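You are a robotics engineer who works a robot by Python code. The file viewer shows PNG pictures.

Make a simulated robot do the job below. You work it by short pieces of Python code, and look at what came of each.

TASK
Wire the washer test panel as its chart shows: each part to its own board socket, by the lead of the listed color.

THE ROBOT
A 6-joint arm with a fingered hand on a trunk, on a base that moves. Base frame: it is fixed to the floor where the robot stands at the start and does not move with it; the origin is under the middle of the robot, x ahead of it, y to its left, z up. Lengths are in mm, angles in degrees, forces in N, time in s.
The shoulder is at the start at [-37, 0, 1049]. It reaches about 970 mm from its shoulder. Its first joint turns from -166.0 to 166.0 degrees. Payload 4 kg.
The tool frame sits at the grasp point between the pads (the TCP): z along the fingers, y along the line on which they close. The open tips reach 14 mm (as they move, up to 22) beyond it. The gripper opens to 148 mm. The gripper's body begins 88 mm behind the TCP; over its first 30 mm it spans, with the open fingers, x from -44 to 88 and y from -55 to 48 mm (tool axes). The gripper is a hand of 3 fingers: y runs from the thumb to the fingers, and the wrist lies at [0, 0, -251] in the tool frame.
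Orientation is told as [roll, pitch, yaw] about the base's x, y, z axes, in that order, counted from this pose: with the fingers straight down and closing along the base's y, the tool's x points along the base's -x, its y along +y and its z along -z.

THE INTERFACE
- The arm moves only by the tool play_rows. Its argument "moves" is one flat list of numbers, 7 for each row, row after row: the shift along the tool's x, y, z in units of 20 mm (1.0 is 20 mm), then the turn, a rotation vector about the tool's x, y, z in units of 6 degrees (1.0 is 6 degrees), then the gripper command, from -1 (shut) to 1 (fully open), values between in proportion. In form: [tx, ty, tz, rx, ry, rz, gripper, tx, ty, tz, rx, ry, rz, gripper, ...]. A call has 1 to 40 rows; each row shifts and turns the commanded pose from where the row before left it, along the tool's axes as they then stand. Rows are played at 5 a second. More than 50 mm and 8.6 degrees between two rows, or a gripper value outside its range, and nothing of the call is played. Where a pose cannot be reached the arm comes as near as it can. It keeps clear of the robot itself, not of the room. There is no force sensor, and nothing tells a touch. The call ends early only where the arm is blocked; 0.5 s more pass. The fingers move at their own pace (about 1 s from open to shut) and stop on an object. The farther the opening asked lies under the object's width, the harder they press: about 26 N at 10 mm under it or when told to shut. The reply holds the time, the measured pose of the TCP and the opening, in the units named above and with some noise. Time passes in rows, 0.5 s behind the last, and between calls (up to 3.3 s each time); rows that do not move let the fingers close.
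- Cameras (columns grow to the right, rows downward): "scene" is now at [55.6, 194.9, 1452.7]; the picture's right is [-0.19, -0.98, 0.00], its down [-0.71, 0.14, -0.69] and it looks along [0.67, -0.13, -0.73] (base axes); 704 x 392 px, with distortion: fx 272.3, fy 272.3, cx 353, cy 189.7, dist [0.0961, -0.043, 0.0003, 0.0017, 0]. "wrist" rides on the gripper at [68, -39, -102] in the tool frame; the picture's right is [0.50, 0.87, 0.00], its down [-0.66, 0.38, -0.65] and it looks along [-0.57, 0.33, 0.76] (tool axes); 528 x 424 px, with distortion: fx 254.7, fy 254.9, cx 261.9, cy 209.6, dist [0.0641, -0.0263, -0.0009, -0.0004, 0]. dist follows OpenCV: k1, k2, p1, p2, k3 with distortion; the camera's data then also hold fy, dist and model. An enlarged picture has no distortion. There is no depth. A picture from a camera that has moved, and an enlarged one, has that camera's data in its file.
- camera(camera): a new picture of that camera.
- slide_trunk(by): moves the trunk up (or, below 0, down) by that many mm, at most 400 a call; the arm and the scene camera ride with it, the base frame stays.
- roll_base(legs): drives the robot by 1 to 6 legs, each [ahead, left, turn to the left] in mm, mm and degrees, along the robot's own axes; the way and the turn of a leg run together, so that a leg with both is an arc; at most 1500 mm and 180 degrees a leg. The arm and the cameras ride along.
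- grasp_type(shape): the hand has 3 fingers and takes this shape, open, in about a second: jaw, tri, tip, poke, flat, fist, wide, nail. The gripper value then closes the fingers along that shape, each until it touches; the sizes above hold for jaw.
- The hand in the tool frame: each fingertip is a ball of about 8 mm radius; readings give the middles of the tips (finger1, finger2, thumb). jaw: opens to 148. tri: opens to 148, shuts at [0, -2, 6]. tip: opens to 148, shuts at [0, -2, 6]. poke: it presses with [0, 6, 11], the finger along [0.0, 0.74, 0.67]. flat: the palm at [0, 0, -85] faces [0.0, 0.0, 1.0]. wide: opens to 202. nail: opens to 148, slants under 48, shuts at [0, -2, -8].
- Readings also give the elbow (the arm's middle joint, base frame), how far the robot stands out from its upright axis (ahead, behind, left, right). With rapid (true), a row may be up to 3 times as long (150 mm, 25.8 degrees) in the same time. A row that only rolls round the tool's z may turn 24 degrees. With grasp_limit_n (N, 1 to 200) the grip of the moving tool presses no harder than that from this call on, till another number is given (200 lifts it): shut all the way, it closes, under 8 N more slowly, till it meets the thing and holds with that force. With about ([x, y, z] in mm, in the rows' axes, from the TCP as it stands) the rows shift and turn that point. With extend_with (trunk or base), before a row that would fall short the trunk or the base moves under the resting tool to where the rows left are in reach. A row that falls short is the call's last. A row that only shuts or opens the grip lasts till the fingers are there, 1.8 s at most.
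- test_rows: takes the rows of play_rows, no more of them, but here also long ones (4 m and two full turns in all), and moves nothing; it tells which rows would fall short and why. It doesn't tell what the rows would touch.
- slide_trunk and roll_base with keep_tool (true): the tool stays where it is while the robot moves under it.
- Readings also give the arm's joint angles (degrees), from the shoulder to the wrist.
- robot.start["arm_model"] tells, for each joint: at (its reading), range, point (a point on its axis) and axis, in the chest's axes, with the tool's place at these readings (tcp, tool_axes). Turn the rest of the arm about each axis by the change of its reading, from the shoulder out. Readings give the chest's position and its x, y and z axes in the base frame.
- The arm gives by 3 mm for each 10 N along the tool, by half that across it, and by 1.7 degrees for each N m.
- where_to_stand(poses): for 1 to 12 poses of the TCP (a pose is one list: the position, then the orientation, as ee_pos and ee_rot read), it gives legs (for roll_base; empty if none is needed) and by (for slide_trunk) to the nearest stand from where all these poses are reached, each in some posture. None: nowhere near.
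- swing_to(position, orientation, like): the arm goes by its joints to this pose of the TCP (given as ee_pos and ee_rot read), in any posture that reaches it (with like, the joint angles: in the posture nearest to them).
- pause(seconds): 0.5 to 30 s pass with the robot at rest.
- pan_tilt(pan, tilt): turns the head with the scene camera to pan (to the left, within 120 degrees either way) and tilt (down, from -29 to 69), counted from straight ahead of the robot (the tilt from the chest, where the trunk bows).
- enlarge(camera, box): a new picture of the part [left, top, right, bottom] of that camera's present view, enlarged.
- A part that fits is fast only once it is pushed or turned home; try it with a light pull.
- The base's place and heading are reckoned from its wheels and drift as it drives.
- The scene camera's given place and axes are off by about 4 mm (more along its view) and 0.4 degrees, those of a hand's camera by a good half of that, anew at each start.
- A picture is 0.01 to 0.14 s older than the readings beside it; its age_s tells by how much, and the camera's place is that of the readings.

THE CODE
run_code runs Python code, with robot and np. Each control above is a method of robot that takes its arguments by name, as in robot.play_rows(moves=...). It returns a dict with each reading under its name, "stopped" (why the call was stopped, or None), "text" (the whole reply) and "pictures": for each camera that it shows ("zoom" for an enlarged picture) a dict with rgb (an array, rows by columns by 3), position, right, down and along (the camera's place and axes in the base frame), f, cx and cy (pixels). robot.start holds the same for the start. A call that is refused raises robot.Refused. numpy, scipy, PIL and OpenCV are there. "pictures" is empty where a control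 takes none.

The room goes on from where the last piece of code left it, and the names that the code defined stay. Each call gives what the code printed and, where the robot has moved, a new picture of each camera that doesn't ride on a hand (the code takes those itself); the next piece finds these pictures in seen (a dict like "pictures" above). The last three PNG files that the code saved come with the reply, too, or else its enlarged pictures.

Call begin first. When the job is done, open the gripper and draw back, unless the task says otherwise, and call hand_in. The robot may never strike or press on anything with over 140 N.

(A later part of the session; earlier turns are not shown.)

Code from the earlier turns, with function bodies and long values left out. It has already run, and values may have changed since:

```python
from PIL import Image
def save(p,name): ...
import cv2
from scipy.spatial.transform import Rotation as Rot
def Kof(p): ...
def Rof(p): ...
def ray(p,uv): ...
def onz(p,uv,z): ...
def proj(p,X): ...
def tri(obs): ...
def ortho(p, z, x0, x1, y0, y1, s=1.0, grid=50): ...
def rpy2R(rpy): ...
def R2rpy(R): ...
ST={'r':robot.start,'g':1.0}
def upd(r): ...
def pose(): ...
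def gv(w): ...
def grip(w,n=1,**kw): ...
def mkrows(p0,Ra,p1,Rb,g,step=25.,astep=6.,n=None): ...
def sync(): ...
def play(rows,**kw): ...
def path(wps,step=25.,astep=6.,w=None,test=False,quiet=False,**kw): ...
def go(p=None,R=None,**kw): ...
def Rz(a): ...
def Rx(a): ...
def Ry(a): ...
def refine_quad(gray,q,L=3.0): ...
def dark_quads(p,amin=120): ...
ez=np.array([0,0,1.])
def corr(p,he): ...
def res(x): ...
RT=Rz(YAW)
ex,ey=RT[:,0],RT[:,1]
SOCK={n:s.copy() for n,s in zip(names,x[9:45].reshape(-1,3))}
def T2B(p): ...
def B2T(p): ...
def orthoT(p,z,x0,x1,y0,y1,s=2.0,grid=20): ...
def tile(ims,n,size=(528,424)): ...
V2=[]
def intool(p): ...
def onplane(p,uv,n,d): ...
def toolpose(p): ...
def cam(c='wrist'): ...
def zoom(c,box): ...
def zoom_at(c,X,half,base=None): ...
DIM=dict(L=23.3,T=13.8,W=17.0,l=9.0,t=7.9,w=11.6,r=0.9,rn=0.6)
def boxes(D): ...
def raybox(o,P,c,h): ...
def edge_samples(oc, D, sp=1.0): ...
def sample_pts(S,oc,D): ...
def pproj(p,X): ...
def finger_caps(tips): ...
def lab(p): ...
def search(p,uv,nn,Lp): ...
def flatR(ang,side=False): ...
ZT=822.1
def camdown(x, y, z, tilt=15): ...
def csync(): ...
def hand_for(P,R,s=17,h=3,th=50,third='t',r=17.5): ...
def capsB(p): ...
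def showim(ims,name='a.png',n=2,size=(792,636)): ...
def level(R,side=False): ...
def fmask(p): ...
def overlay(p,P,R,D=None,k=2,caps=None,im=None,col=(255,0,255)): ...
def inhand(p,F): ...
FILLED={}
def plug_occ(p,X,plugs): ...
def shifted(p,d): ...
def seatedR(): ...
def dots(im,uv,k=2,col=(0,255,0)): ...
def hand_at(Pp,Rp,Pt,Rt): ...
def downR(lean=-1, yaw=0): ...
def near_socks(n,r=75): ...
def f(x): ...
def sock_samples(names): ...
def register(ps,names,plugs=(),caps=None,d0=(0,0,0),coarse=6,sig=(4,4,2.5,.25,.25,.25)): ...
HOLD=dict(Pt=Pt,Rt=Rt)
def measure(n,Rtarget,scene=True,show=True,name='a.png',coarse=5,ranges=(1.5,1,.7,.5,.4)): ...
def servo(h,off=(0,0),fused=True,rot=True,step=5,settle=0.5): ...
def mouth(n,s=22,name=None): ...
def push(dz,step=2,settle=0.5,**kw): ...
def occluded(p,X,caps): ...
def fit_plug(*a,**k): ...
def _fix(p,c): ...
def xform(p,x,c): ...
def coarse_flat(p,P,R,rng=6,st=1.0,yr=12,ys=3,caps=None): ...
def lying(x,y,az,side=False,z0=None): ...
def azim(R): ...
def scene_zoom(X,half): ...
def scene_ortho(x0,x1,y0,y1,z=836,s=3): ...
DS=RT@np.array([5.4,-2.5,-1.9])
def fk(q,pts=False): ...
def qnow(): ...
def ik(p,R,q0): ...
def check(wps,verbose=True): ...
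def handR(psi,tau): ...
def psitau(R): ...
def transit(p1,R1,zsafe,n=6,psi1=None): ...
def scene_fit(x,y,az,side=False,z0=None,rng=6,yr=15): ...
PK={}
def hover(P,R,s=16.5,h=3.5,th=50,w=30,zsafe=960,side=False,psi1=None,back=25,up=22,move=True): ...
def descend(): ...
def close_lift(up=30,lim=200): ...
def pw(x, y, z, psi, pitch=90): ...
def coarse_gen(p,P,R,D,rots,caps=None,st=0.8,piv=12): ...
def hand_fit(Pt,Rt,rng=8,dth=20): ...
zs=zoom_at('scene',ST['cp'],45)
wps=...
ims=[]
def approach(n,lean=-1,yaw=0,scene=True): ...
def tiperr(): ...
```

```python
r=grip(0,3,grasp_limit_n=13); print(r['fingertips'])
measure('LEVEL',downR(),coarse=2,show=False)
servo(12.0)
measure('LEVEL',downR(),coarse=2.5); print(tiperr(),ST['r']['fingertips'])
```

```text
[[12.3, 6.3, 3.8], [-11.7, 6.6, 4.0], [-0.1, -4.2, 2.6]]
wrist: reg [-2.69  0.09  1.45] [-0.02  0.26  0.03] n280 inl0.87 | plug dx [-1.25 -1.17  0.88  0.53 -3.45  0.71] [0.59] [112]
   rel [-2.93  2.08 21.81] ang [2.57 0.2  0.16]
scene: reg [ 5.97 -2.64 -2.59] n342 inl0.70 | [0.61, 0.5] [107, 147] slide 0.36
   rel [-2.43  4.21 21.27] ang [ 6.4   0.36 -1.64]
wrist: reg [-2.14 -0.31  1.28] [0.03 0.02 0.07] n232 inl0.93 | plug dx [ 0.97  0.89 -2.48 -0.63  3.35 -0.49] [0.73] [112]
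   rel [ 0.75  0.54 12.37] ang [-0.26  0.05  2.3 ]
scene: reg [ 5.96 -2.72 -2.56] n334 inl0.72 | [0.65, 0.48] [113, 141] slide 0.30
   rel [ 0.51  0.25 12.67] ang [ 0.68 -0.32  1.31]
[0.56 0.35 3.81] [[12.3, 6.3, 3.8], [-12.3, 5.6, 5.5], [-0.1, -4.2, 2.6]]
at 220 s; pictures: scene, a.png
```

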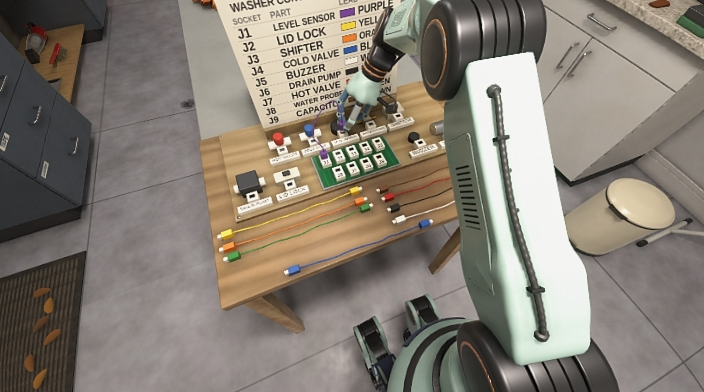

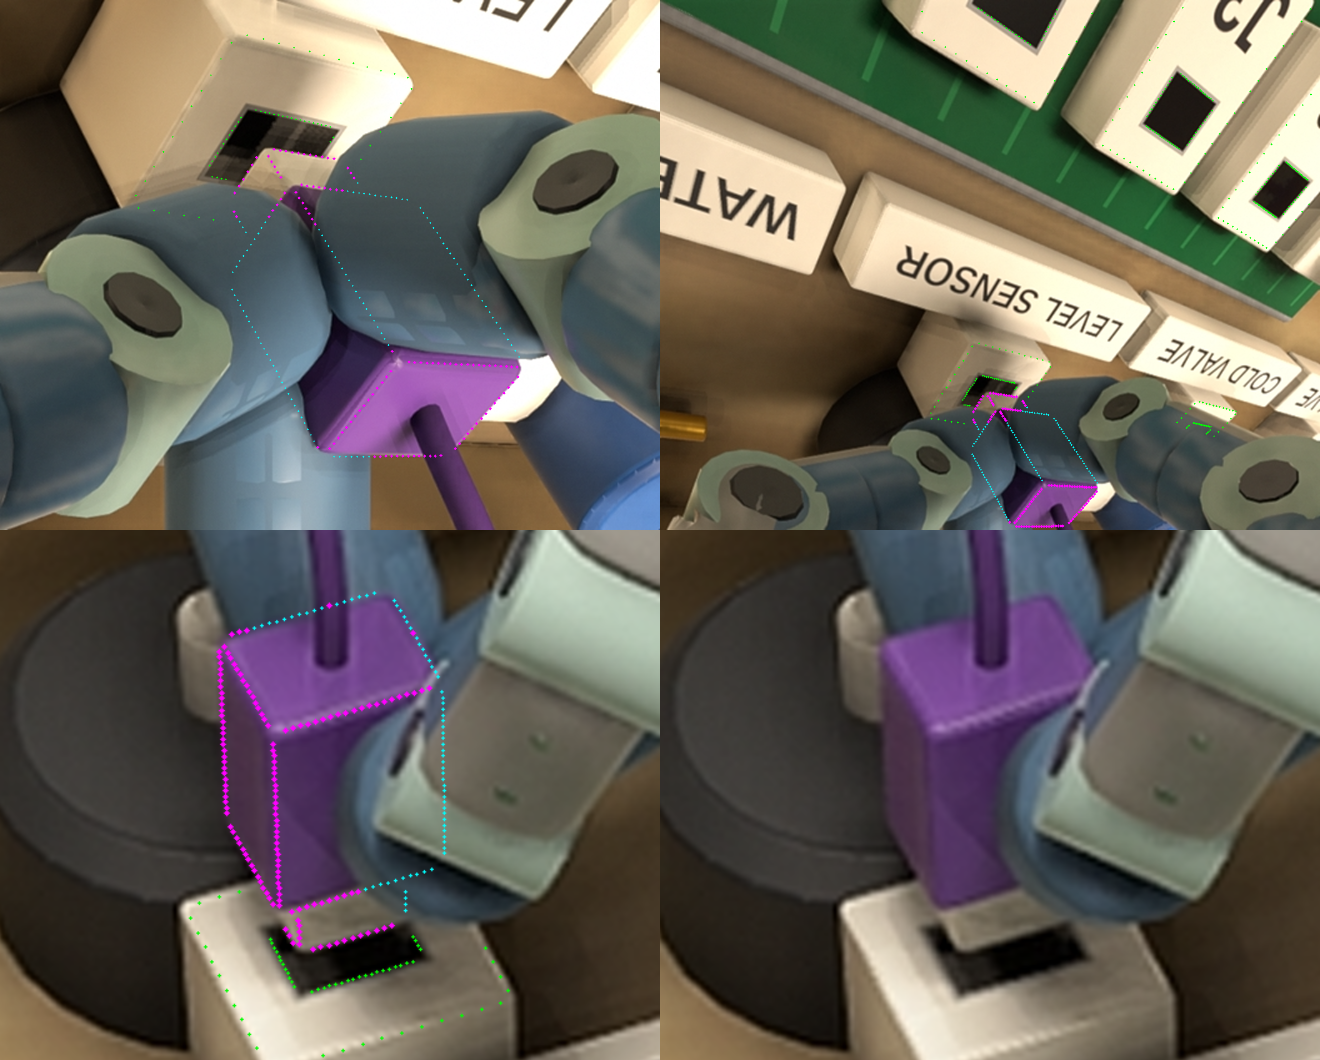

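```python
def hc(): 
    e=HOLD['last']['z']['tp']-ST['cp']; print('   hand-cmd',e@RT,'tips',ST['r']['fingertips']); return e
servo(4.0,rot=False,step=2)
measure('LEVEL',downR(),coarse=2); hc()
```

```text
wrist: reg [-2.8  -0.29  2.91] [-0.06 -0.11  0.06] n170 inl0.96 | plug dx [-0.57  0.39 -1.31  0.36  2.78  0.01] [0.83] [82]
   rel [0.58 0.71 6.16] ang [ 2.46 -0.07  1.92]
scene: reg [ 5.96 -2.65 -2.58] n316 inl0.78 | [0.61, 0.67] [92, 129] slide -0.52
   rel [0.27 0.41 6.5 ] ang [ 4.4  -1.38 -1.58]
   hand-cmd [ 0.   -0.78  1.91] tips [[12.3, 6.3, 3.8], [-12.3, 5.6, 5.5], [-0.1, -4.2, 2.6]]
at 222 s; pictures: scene, a.png
```

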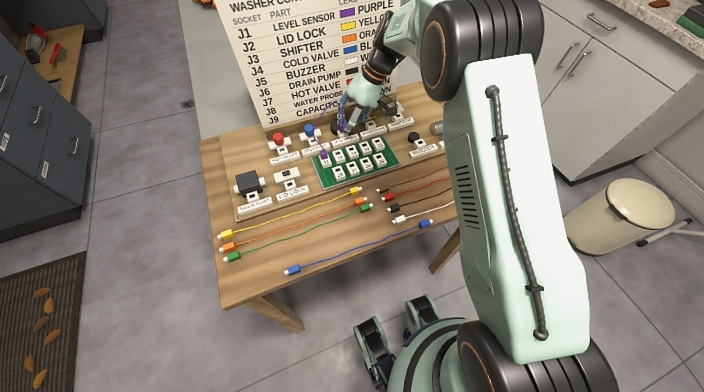

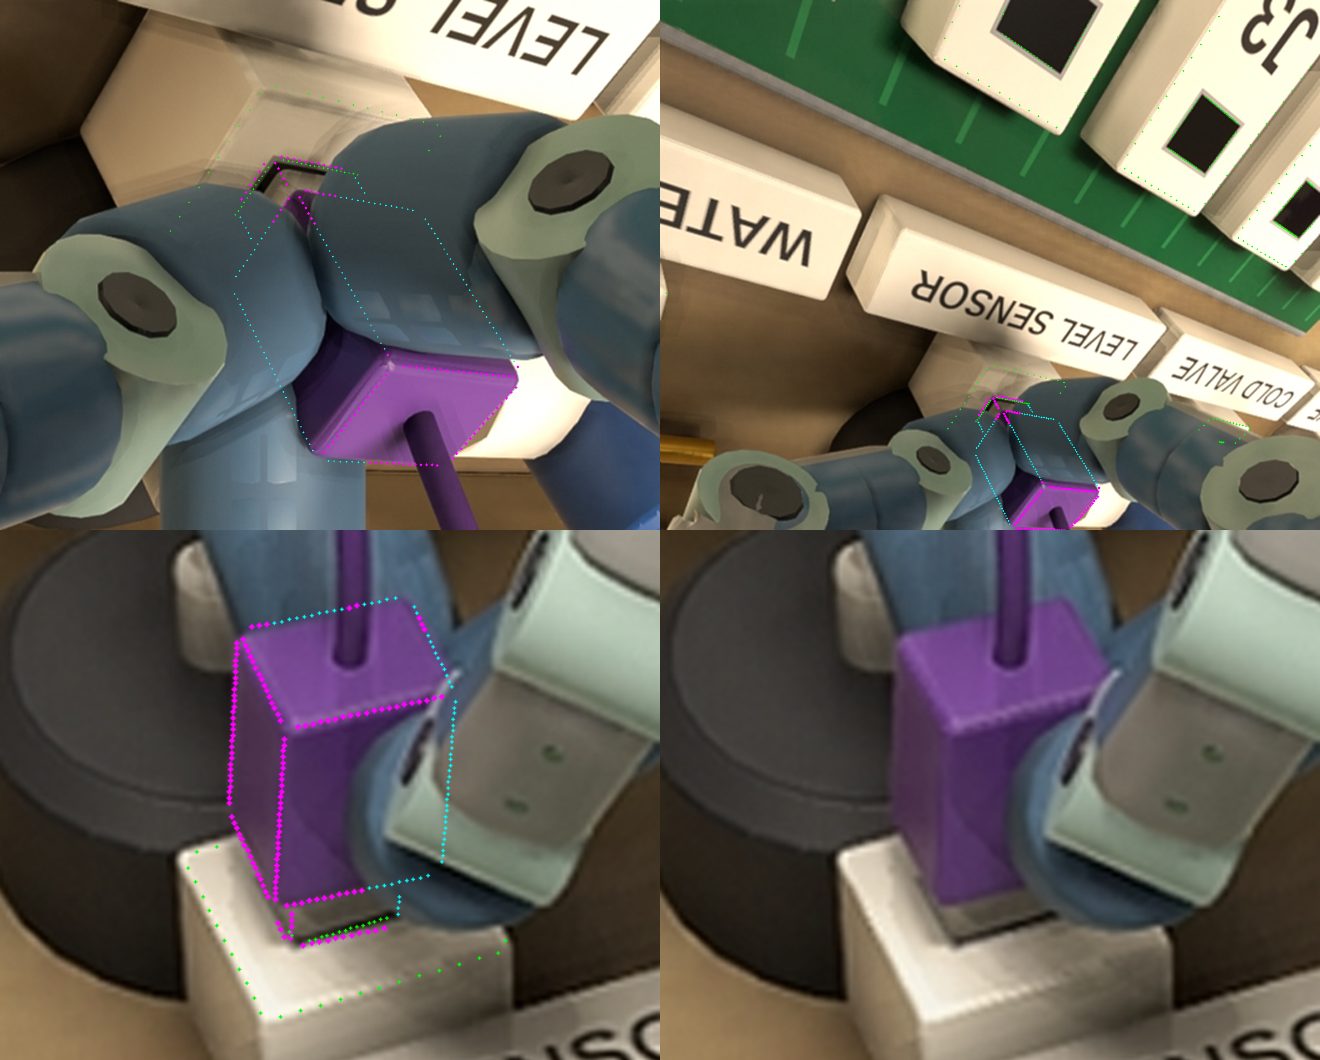

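```python
go(ST['cp']+ey*1.5-ez*5,None,step=2,quiet=True,grasp_limit_n=200); upd(robot.pause(seconds=0.5))
measure('LEVEL',downR(),coarse=2,show=False); hc()
go(ST['cp']+ey*1.5-ez*6,None,step=2,quiet=True); upd(robot.pause(seconds=0.5))
measure('LEVEL',downR(),coarse=2); hc()
```

```text
wrist: reg [-1.4  -0.28  2.74] [-0.17 -0.18 -0.11] n146 inl0.98 | plug dx [-1.42 -0.15 -0.48  1.03  5.16 -0.51] [0.87] [78]
   rel [0.42 0.8  5.32] ang [7.61 0.41 0.89]
scene: reg [ 6.16 -2.75 -2.63] n317 inl0.76 | [0.64, 0.38] [75, 130] slide -1.23
   rel [0.41 0.94 5.46] ang [10.14 -1.07 -0.25]
   hand-cmd [-0.04 -2.61  4.63] tips [[12.6, 4.2, 4.5], [-12.0, 4.5, 4.3], [-0.2, -0.6, 1.8]]
wrist: reg [-2.51  0.03  2.74] [-0.31 -0.   -0.03] n123 inl1.00 | plug dx [-0.44 -0.42 -0.46 -1.66  1.71 -0.85] [0.83] [69]
   rel [0.05 1.3  0.47] ang [9.12 1.21 2.59]
scene: reg [ 6.1  -2.66 -2.71] n300 inl0.83 | [0.84, 0.46] [73, 125] slide -0.78
   rel [-0.17 -0.1   0.6 ] ang [5.75 0.61 0.92]
   hand-cmd [ 0.03 -3.94  5.34] tips [[12.4, 3.4, 3.1], [-12.0, 4.5, 4.3], [-0.2, -1.2, 0.6]]
at 225 s; pictures: scene, a.png
```

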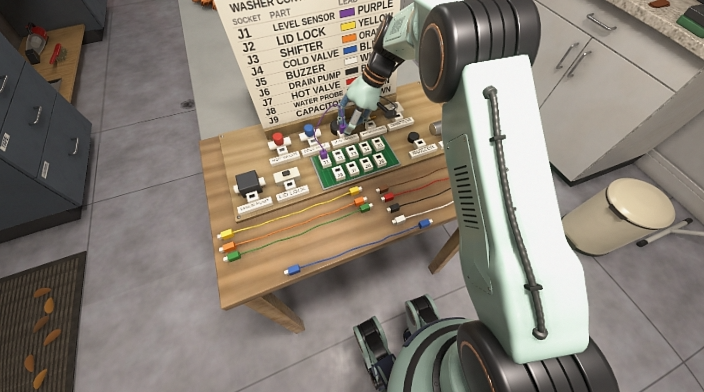

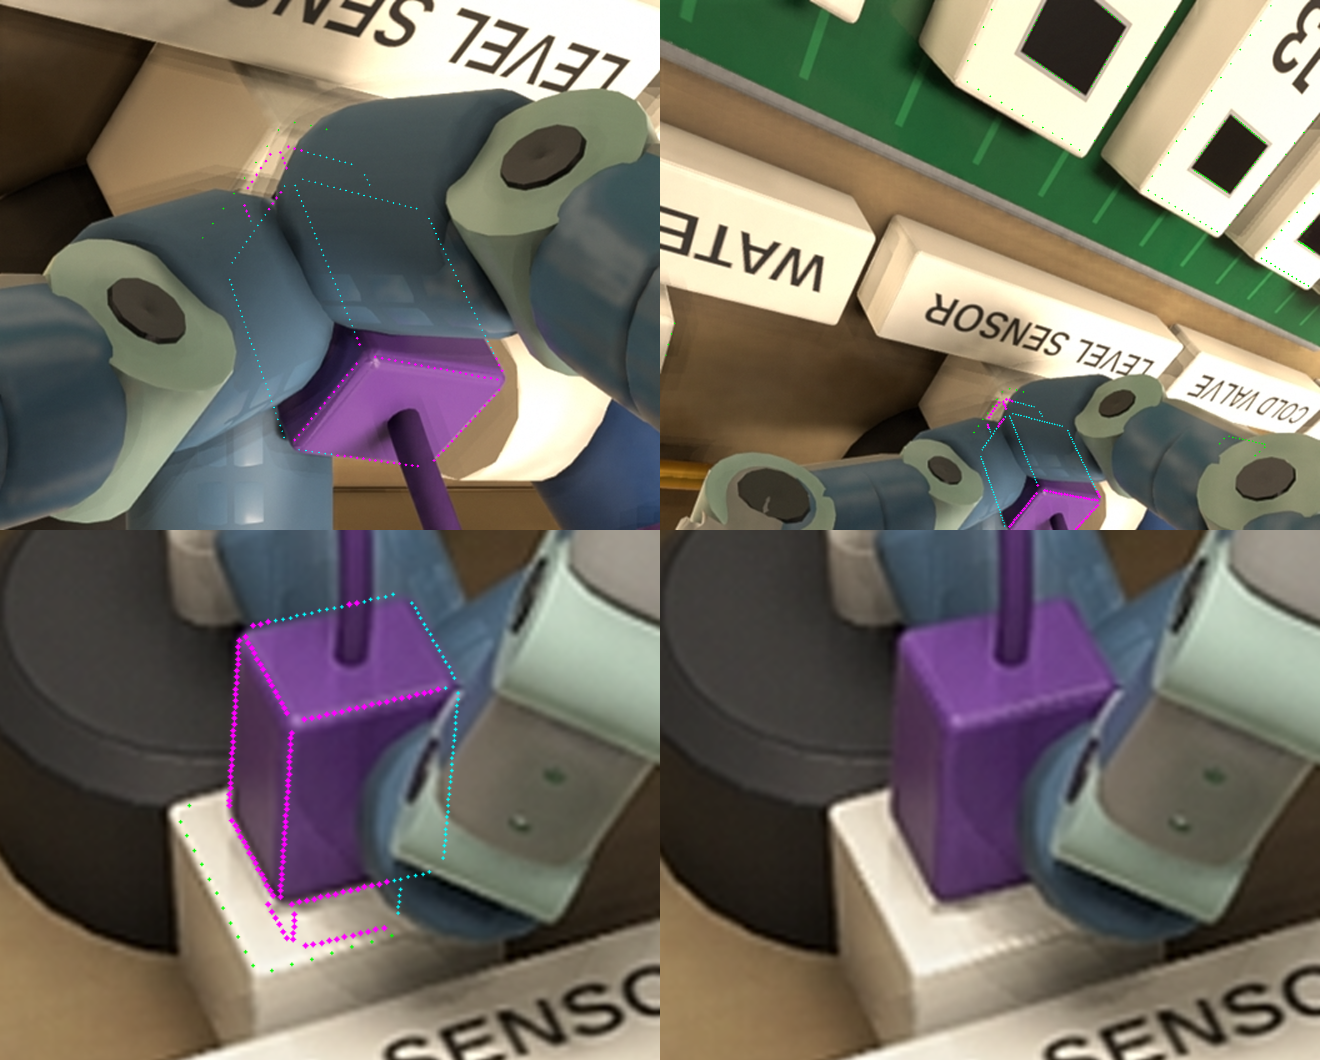

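```python
go(ST['cp']+ey*2.5-ez*2.5,None,step=2,quiet=True); upd(robot.pause(seconds=0.5))
measure('LEVEL',downR(),coarse=2,show=False); e=hc()
def inspect(n,scene=True):
    c=SOCK[n]; b=cam(); zq=zoom_at('wrist',c+ez*10,60,b); zw=zoom('wrist',[130,0,400,217]); caps=capsB(zq); ST['sock']=n
    xw,iw=register([zw,zq],near_socks(n,100),caps=caps,coarse=3,d0=ST['dw']); z2=xform(zq,xw,c); caps=capsB(z2)
    Rg=HOLD['last']['Rtarget']; ps=[z2]; cs=[caps]
    if scene:
        zs=zoom_at('scene',c+[0,0,15],58); xs,i_s=register([zs],near_socks(n,100),caps=[(a-DS,b_-DS,r) for a,b_,r in caps],d0=DS,coarse=3,sig=(3,3,0.5,.05,.05,.05)); zs2=xform(zs,xs,c); ps.append(zs2); cs.append(caps)
    F=fit_plug(ps,c,Rg,sig=(.5,.5,3,3,3,3),ranges=(2,1.2,.8,.5),caps=cs,slide=[.7,1e-3][:len(ps)])
    print('seated',n,(F['P']-c)@RT,'ang',np.degrees(Rot.from_matrix(F['R']@Rg.T).as_rotvec())@RT,F['inl'])
    ims=[cv2.resize(zq['rgb'],(660,530))]
    if scene:
        u=(pproj(zs2,(c+[0,0,8])[None])[0]*4).astype(int); im=cv2.copyMakeBorder(cv2.resize(zs['rgb'],None,fx=4,fy=4,interpolation=cv2.INTER_CUBIC),300,300,300,300,cv2.BORDER_CONSTANT)
        ims.append(im[u[1]+300-212:u[1]+300+212,u[0]+300-264:u[0]+300+264])
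    ST['sock']=None; return ims
def release(n,col,e,w=30,back=26,scene=True):
    go(ST['cp']+e*0.9,None,step=3,quiet=True)
    r=grip(w,5); go(ST['cp']-ST['cR'][:,2]*back,None,step=6,quiet=True); upd(robot.pause(seconds=0.5)); FILLED[n]=col
    return inspect(n,scene)
ims=release('LEVEL','purple',e); showim(ims,size=(660,530))
```

```text
wrist: reg [-2.85 -1.5   2.95] [-0.31  0.01 -0.02] n124 inl1.00 | plug dx [ 0.23 -0.09  1.01 -0.82 -3.54 -0.54] [0.86] [70]
   rel [-0.16  1.6  -0.24] ang [5.55 1.58 3.44]
scene: reg [ 6.09 -2.65 -2.7 ] n300 inl0.83 | [0.76, 0.48] [72, 120] slide -0.72
   rel [ 0.04  0.3  -0.09] ang [ 2.   -0.35  0.61]
   hand-cmd [-0.14 -5.17  7.52] tips [[12.4, 3.4, 3.1], [-12.0, 4.5, 4.3], [-0.4, -0.4, 1.2]]
seated LEVEL [ 0.3   0.29 -0.2 ] ang [ 1.11 -1.55  0.07] [0.78, 0.64]
at 231 s; pictures: scene, a.png
```

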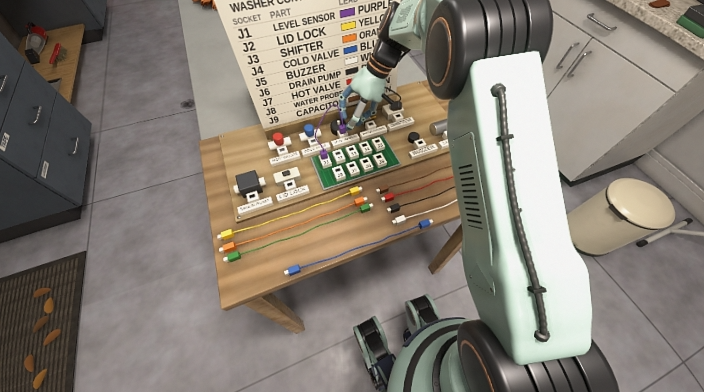

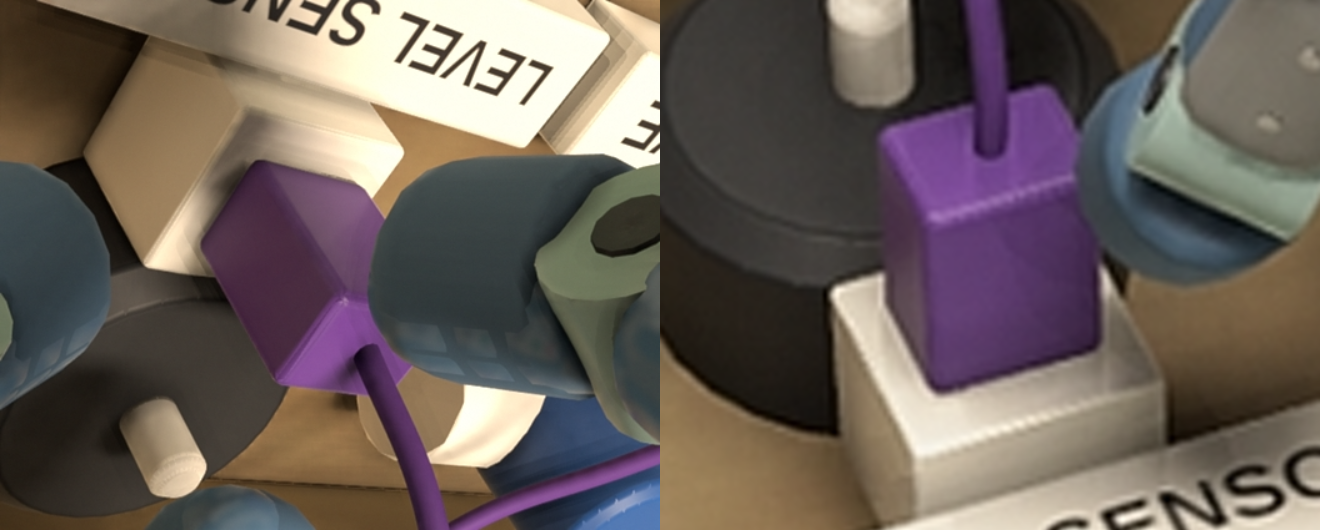

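```python
csync(); path([(ST['cp']-ey*45+ez*25,None),(T2B([-20,-200,1010]),None)],step=20,quiet=True)
zs=zoom_at('scene',T2B([30,60,900]),90); save(zs,'a.png'); save(cam(),'b.png')
```

```text
at 234 s; pictures: scene, a.png, b.png
```

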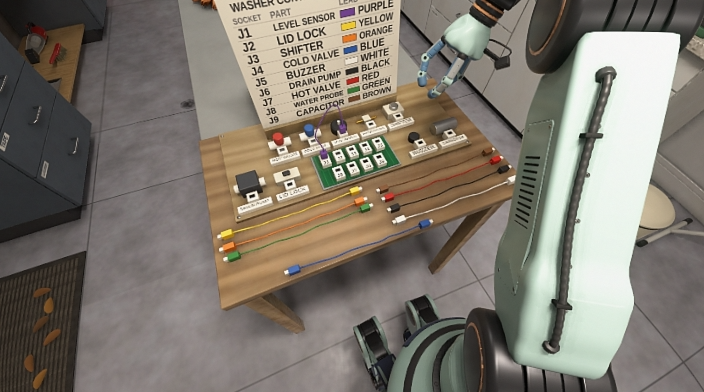

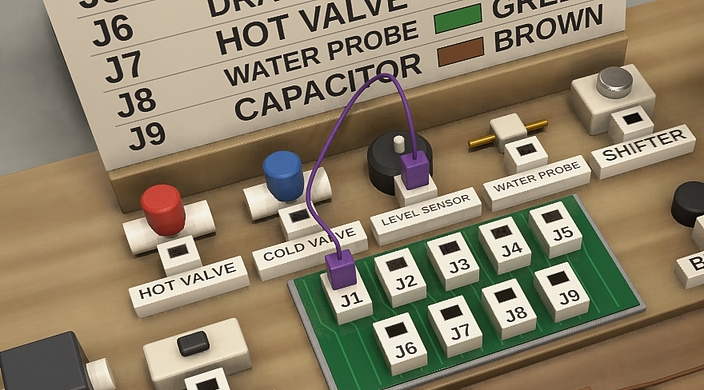

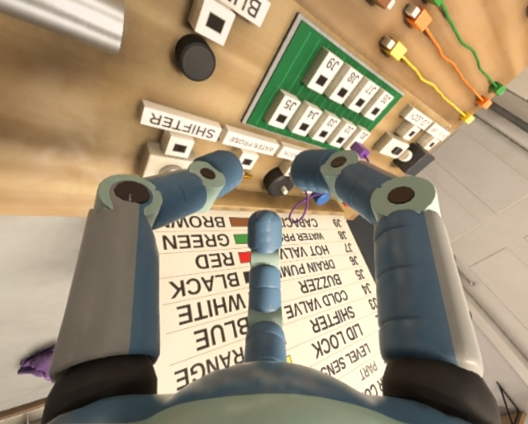

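```python
za=scene_zoom(T2B([-70,300,845]),58); zb=scene_zoom(T2B([-90,70,845]),58)
Image.fromarray(cv2.resize(za['rgb'],None,fx=2,fy=2,interpolation=cv2.INTER_CUBIC)).save('a.png')
Image.fromarray(cv2.resize(V2[3]['rgb'],None,fx=2,fy=2,interpolation=cv2.INTER_CUBIC)).save('b.png')
Image.fromarray(cv2.resize(zb['rgb'],None,fx=2,fy=2,interpolation=cv2.INTER_CUBIC)).save('c.png')
```

```text
at 234 s; pictures: a.png, b.png, c.png
```

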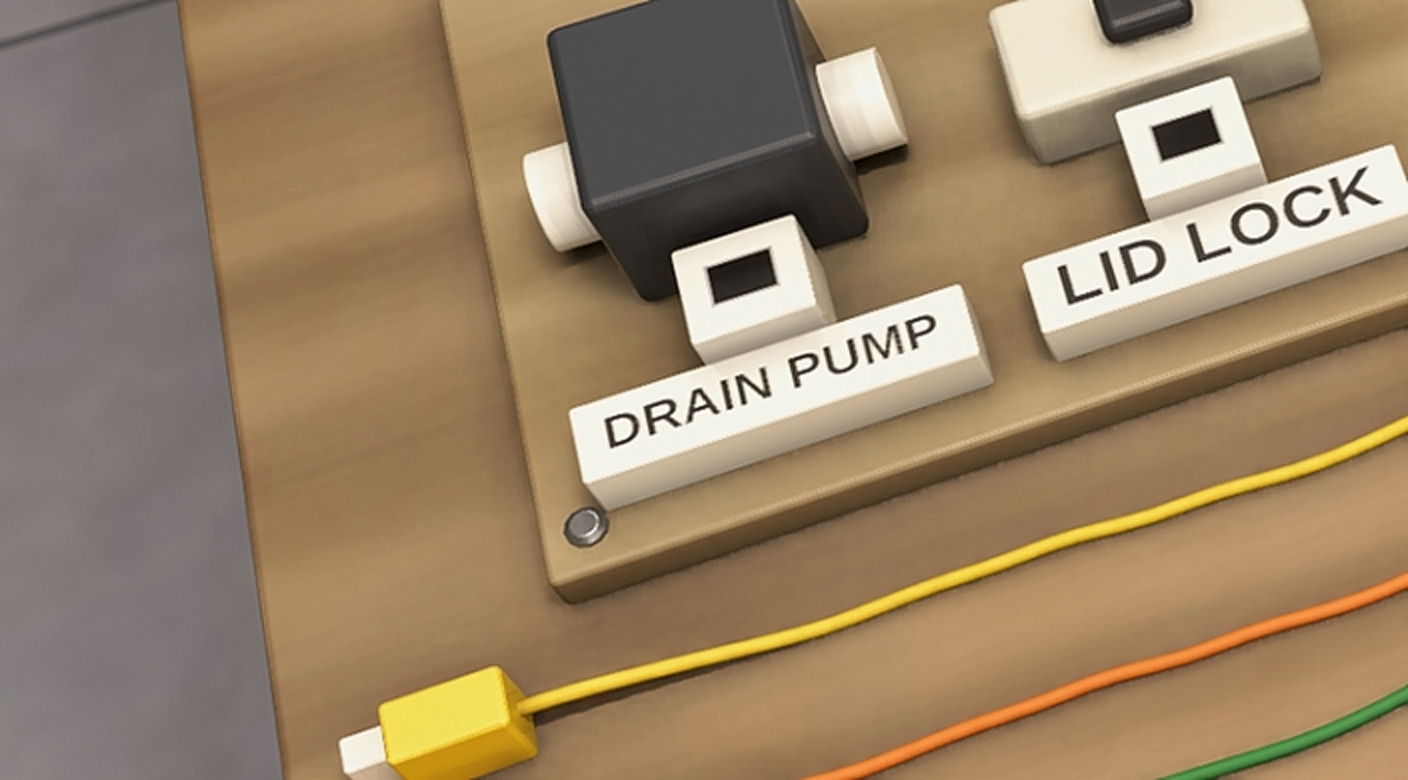

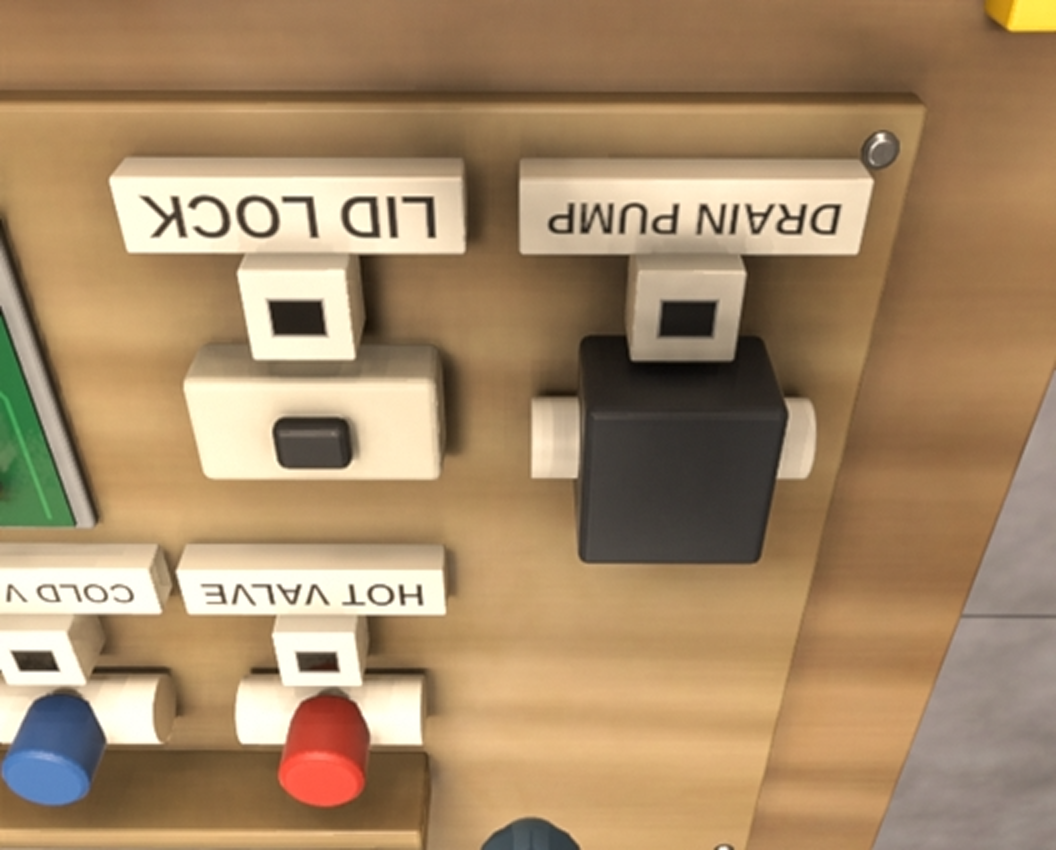

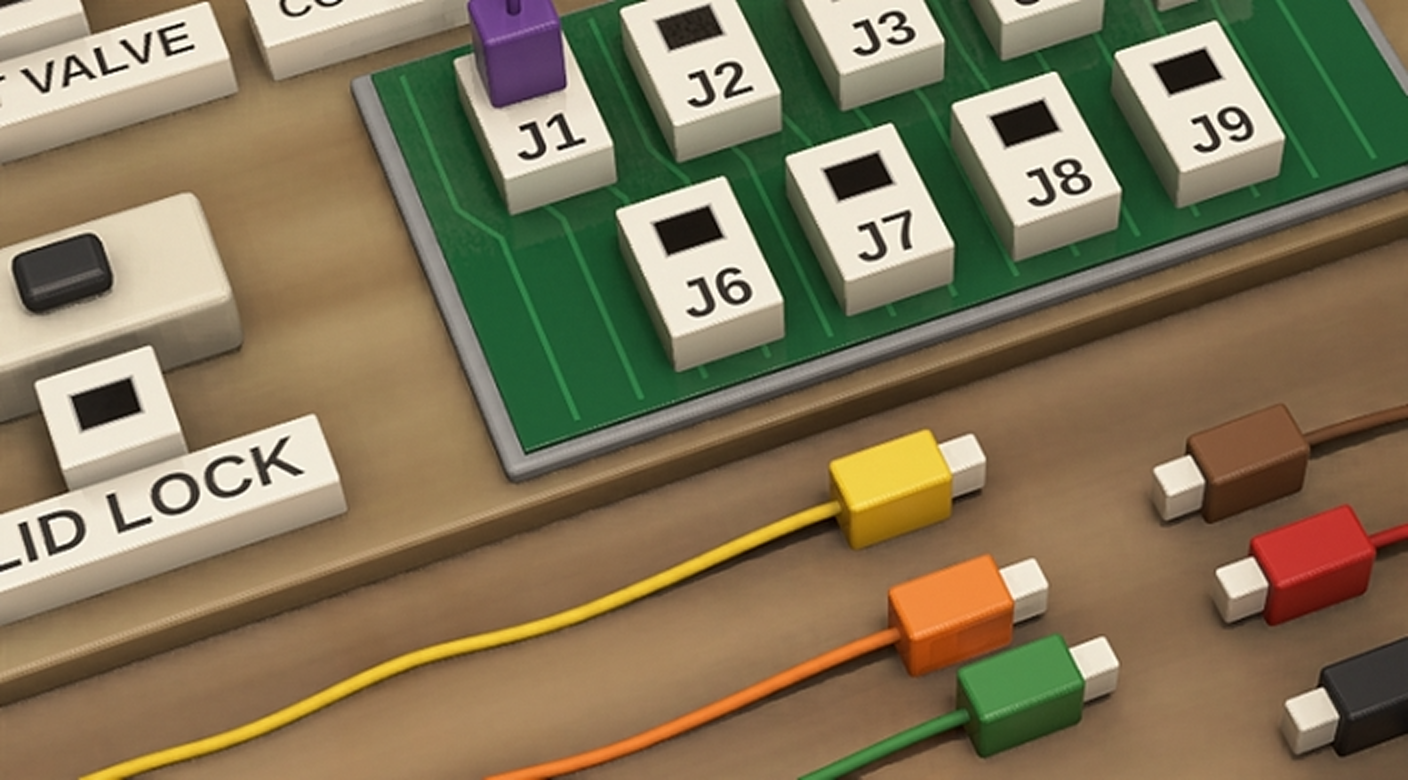

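```python
v=shifted(V2[3],RT@np.array([-1.2,-2.5,0]))
for nm,a_,b_ in [('panel corner top',(553,587),(924,104)),('label top front left',(584,484),(872,181)),('label top back left',(569,409),(859,254)),('label top front right',(979,356),(519,181)),('label bottom front right',(993,382),(522,158)),('pump top front left',(584,207),(786,410)),('pump top back left',(548,33),(760,562)),('pump top front right',(816,136),(581,410))]:
    X,e=tri([(za,np.array(a_)/2),(v,np.array(b_)/2)]); print(nm,B2T(X),np.round(e,1))
print('panel corner bottom',B2T(onz(za,(570/2,603/2),ZT)))
print('table edge',B2T(onz(za,(283/2,778/2),ZT)))
```

```text
panel corner top [-90.63 334.82 828.99] [0.5 0.5]
label top front left [-77.59 322.17 841.97] [0.3 0.3]
label top back left [-61.84 321.34 846.27] [0.1 0.1]
label top front right [-77.91 240.71 842.73] [0.8 0.8]
label bottom front right [-79.87 240.83 834.18] [0.2 0.2]
pump top front left [-34.19 304.17 872.25] [0.7 0.7]
pump top back left [ 11.33 304.27 873.76] [0.1 0.1]
pump top front right [-43.75 254.91 886.04] [1.1 1.1]
panel corner bottom [-91.06 334.45 822.1 ]
table edge [-108.46  393.66  822.1 ]
at 234 s; pictures: none, as the robot has not moved
```

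```python
P,R,im=scene_fit(-118,369,90,rng=4,yr=6)
ims=hover(P,R,s=17.5,h=3.0,th=45,w=24,zsafe=1010,up=26,back=22); showim([im]+ims,n=3,size=(528,424)); print(ST['r']['joint angles'])
```

```text
scene fit [-115.39  369.19  830.37] 90.0 [0.69]
hover fit [-118.48  373.33  828.08] 90.3 [0.95] [201] vs prior [-3.09  4.14 -2.3 ]
[-20.3, 26.3, 0.0, 114.6, 76.0, 39.3, 43.8]
at 244 s; pictures: scene, a.png
```

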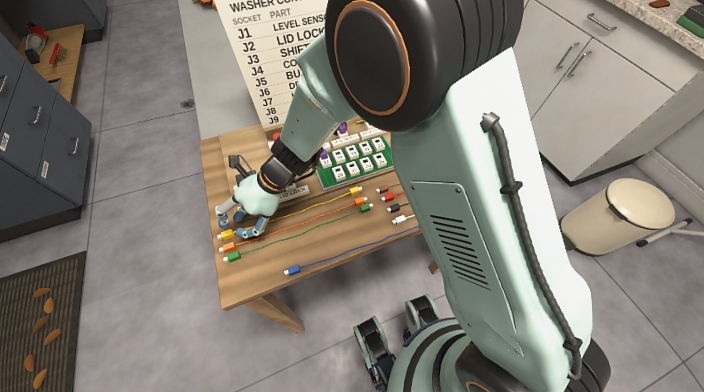

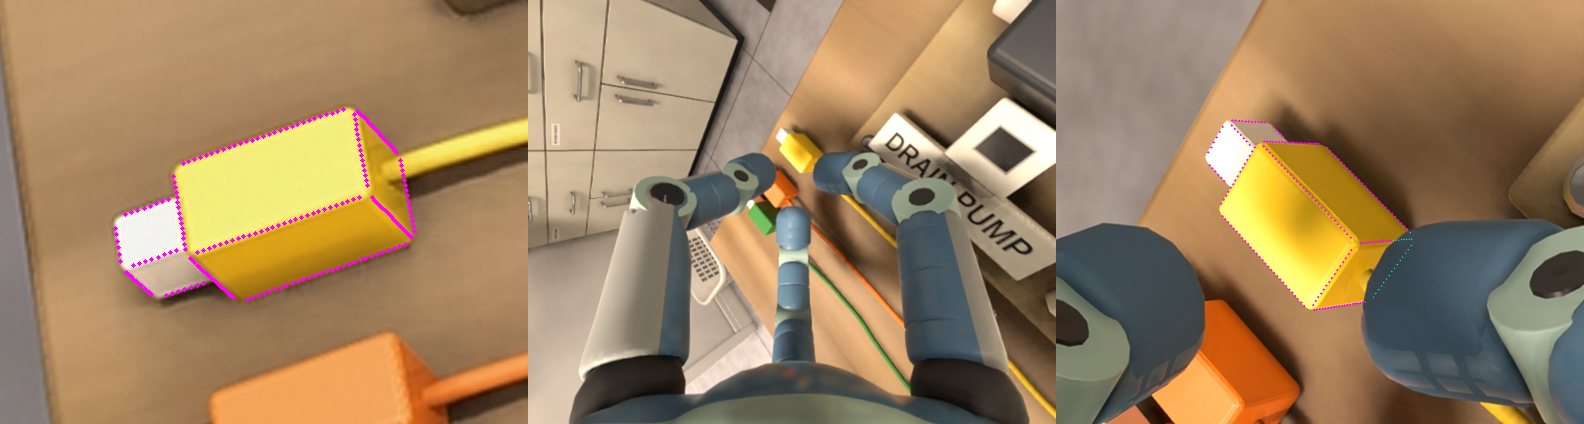

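```python
def descend(via=(4,12)):
    zz=PK['z']; ST['cp'],ST['cR']=zz['tp'].copy(),zz['tR'].copy(); P,R=PK['P'],PK['R']; Rl=level(R)
    hp,hR=hand_for(P,Rl,s=PK['s'],h=PK['h'],th=PK['th'])
    path([(hp-Rl[:,0]*via[0]+ez*via[1],hR),(hp,hR)],step=6,quiet=True); upd(robot.pause(seconds=0.5))
    PK['Pt'],PK['Rt']=hR.T@(P-hp),hR.T@R
    return recheck()
def recheck():
    z=zoom('wrist',[185,105,345,233]); caps=capsB(z)
    F=fit_plug([z],z['tp']+z['tR']@PK['Pt'],z['tR']@PK['Rt'],sig=(2,2,1.0,2,2,3),ranges=(2,1.5,1,.7,.5),caps=[caps])
    Pt,Rt=inhand(z,F); pin=np.array([0,8.75,6.]); Rl2=z['tR'].T@level(F['R'])
    print('pinch point in plug (a,n,up)',(pin-Pt)@Rl2,F['inl'],'tips',ST['r']['fingertips']); PK.update(Pt=Pt,Rt=Rt,Rl=Rl2,pin=(pin-Pt)@Rl2)
    return [overlay(z,F['P'],F['R'],caps=caps)]
PK['s']=18
ims=descend(via=(9,7)); zs=zoom_at('scene',P,45); showim(ims+[zs['rgb'][:,110:594]])
```

```text
pinch point in plug (a,n,up) [-17.28   1.04   3.61] [0.49] tips [[13.8, 8.3, 5.1], [-16.6, 10.4, 5.8], [0.1, -20.5, 6.4]]
at 246 s; pictures: scene, a.png
```

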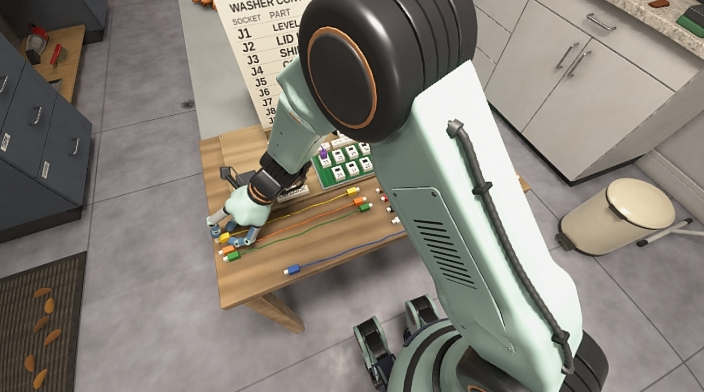

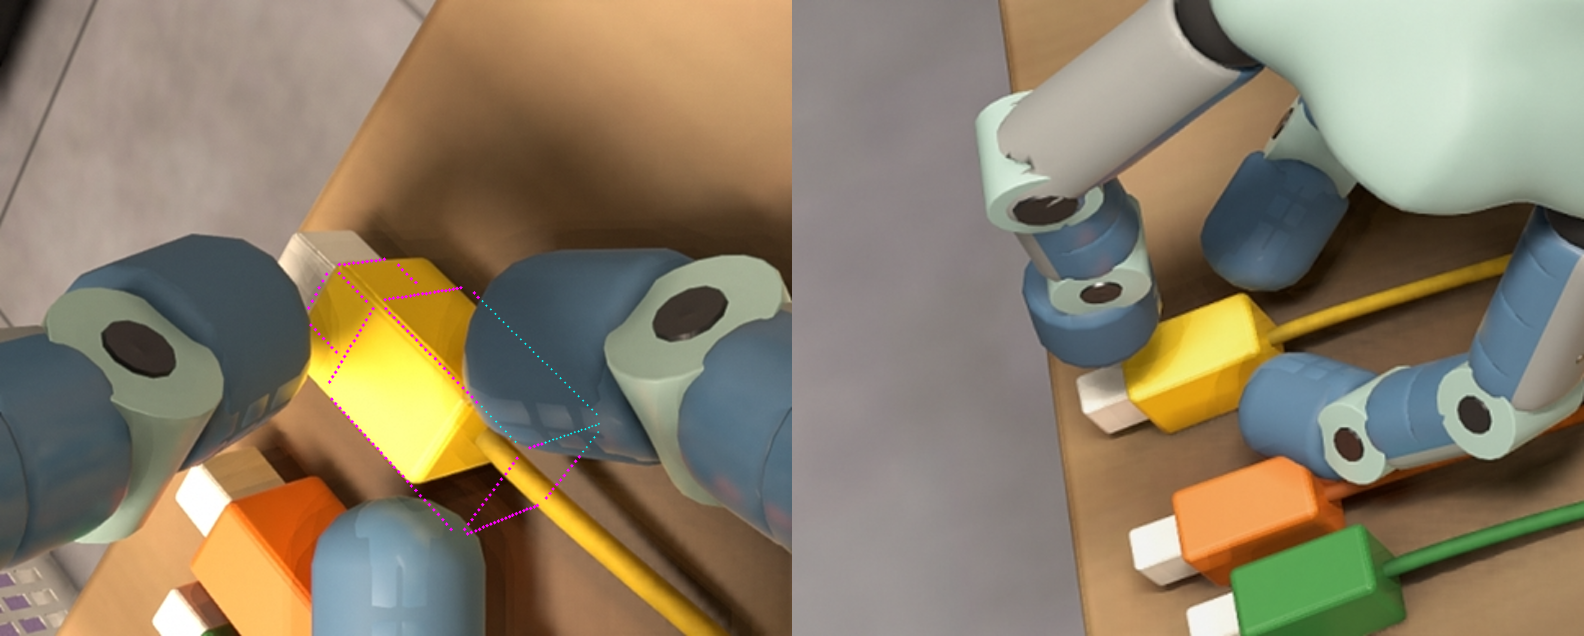

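```python
go(ST['cp']+ez*14-ey*3,None,step=6,quiet=True); print(ST['r']['fingertips'])
P=P+ey*7
hp,hR=hand_for(P,level(R),s=16,h=3,th=40); csync(); go(hp-ey*20+ez*28,hR,step=8,quiet=True)
ims=hover(P,R,s=16.5,h=3.0,th=40,w=26,move=False); grip(26,2)
ims+=descend(via=(0,16)); zs=zoom_at('scene',P,45); showim(ims[1:]+[zs['rgb'][:,110:594]],n=3,size=(528,424))
```

```text
[[31.2, 11.9, 7.8], [-16.6, 10.4, 5.8], [0.1, -20.5, 6.4]]
hover fit [-119.5   378.53  831.91] 81.8 [0.43] [200] vs prior [-4.11  2.34  1.53]
pinch point in plug (a,n,up) [-19.65  -2.08   8.59] [0.86] tips [[17.9, 10.2, 5.8], [-16.3, 5.0, 3.0], [0.2, -21.0, 6.6]]
at 253 s; pictures: scene, a.png
```

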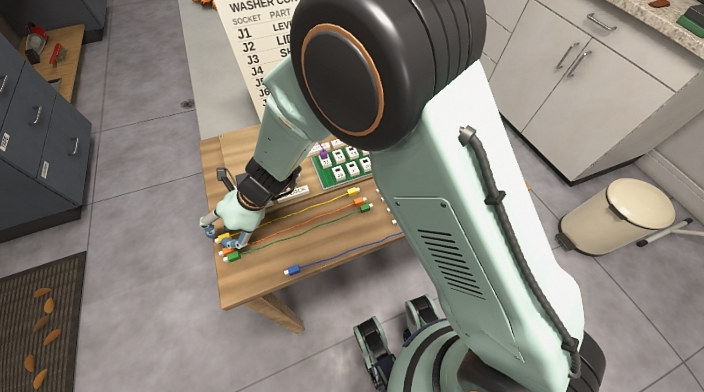

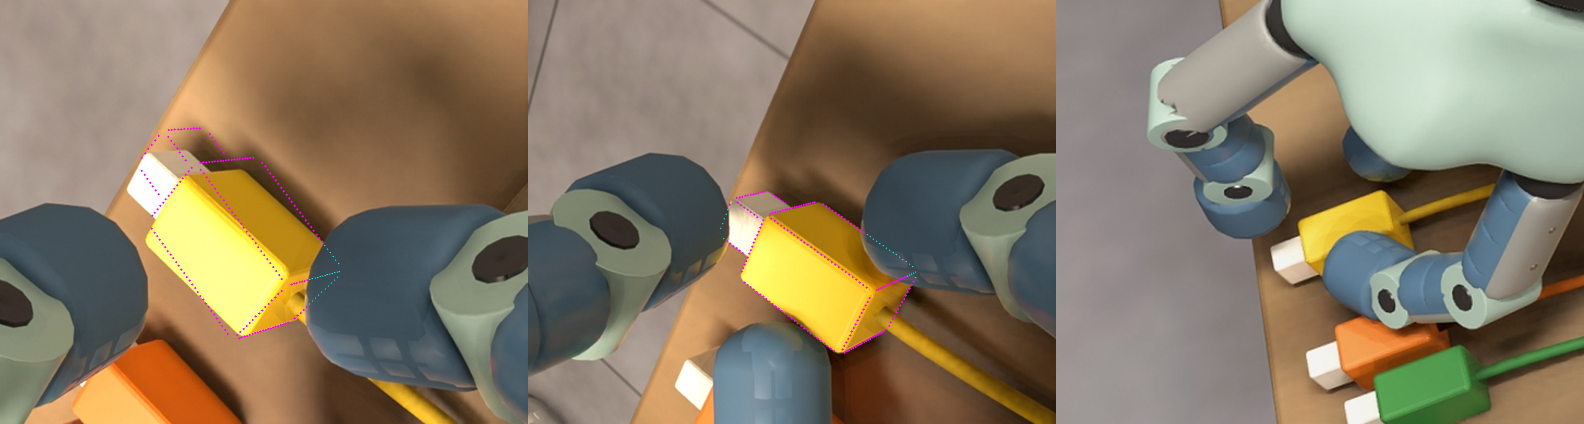

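```python
go(ST['cp']+ez*18,None,step=6,quiet=True)
def hover(P,R,s=16.5,h=3.0,th=50,w=30,zsafe=960,side=False,psi1=None,back=22,up=26,move=True):
    hp,hR=hand_for(P,level(R),s=s,h=h,th=th); hv=hp-level(R)[:,0]*back+ez*up
    if move:
        csync(); wps=transit(hv,hR,zsafe,psi1=psi1) if move is True else [(hv,hR),(hv,hR)]
        if not check(wps,False): raise RuntimeError('plan')
        path(wps[:-1],step=35 if move is True else 8,astep=8,w=w,quiet=True); path(wps[-1:],step=15,quiet=True)
    upd(robot.pause(seconds=0.6)); b=cam()
    zz=zoom_at('wrist',P-R[:,0]*8,66,b); caps=capsB(zz); ST['sock']=None; best=None
    for dz in (-1.5,1.0):
        P1,R1=coarse_flat(zz,P+ez*dz,R,rng=10,yr=9,ys=3,caps=caps)
        F=fit_plug([zz],P1,R1,sig=((3,2.5,3,1,3,1) if side else (3,3,2.5,1,1,3)),ranges=(2,1.5,1,.7,.5),caps=[caps])
        if best is None or F['inl'][0]>best['inl'][0]: best=F
        if F['inl'][0]>0.85: break
    F=best
    print('hover fit',B2T(F['P']),azim(F['R']).round(1),F['inl'],F['n'],'vs prior',(F['P']-P)@RT,'tips',ST['r']['fingertips'])
    PK.update(P=F['P'],R=F['R'],z=zz,s=s,h=h,th=th,side=side,ok=F['inl'][0]>0.7)
    return [b,overlay(zz,F['P'],F['R'],caps=caps)]
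P,R=lying(-117.5,377,90)
ims=hover(P,R,s=16.5,h=3,th=40,w=26,move='near',back=20,up=30)
zs=scene_ortho(-200,-60,290,400,s=4); showim(ims+[zs],n=3,size=(528,424))
```

```text
hover fit [-125.88  381.02  829.08] 92.5 [0.92] [202] vs prior [-8.38  4.02 -1.54] tips [[17.9, 10.2, 5.8], [-17.7, 10.1, 5.8], [0.2, -21.0, 6.6]]
at 256 s; pictures: scene, a.png
```

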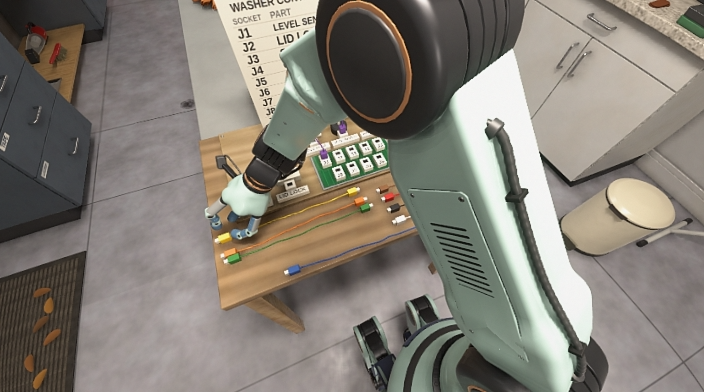

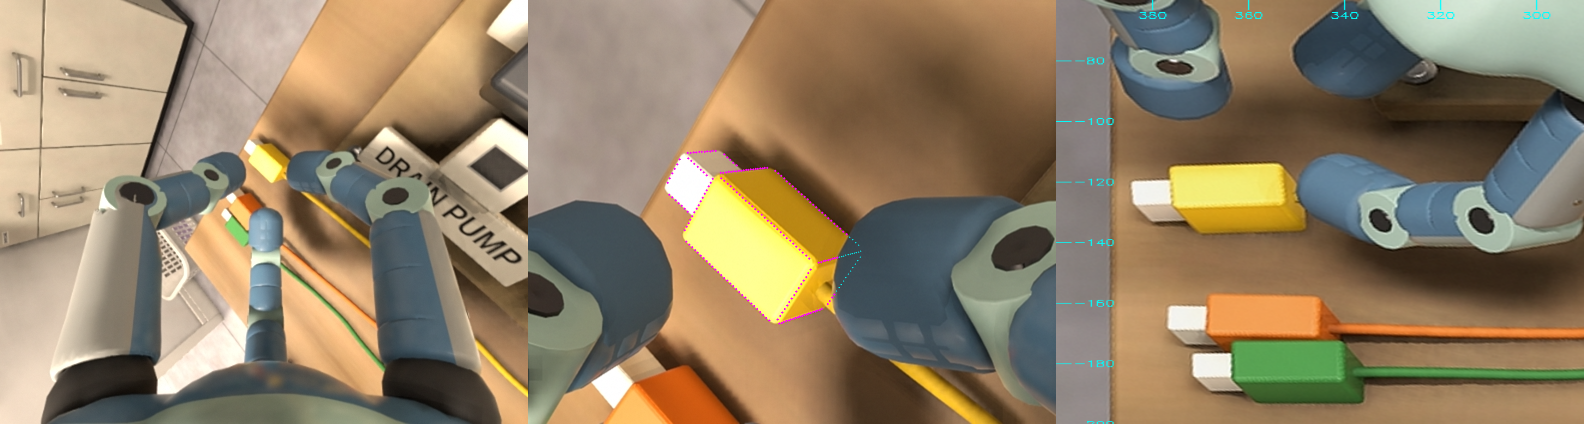

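```python
PK['th']=44; PK['s']=17
ims=descend(via=(2,16))
def close_lift(up=30,lim=12):
    grip(14,4,grasp_limit_n=lim); r=grip(8,4); print('closed',r['gripper_width'],r['fingertips'])
    go(ST['cp']+ez*up,None,step=8,quiet=True); upd(robot.pause(seconds=0.5))
    return hand_fit(PK['Pt']+np.array([0,-2.,0.]),PK['Rt'])
def pin_ok(): 
    p=PK['pin']; return abs(p[0]+PK['s'])<2 and abs(p[1])<2 and abs(p[2]-PK['h'])<1.6
if pin_ok(): ims+=close_lift()
showim(ims)
```

```text
pinch point in plug (a,n,up) [-16.19  -0.91   5.48] [0.91] tips [[18.3, 8.1, 5.5], [-17.7, 10.1, 5.8], [0.2, -21.0, 6.6]]
at 259 s; pictures: scene, a.png
```

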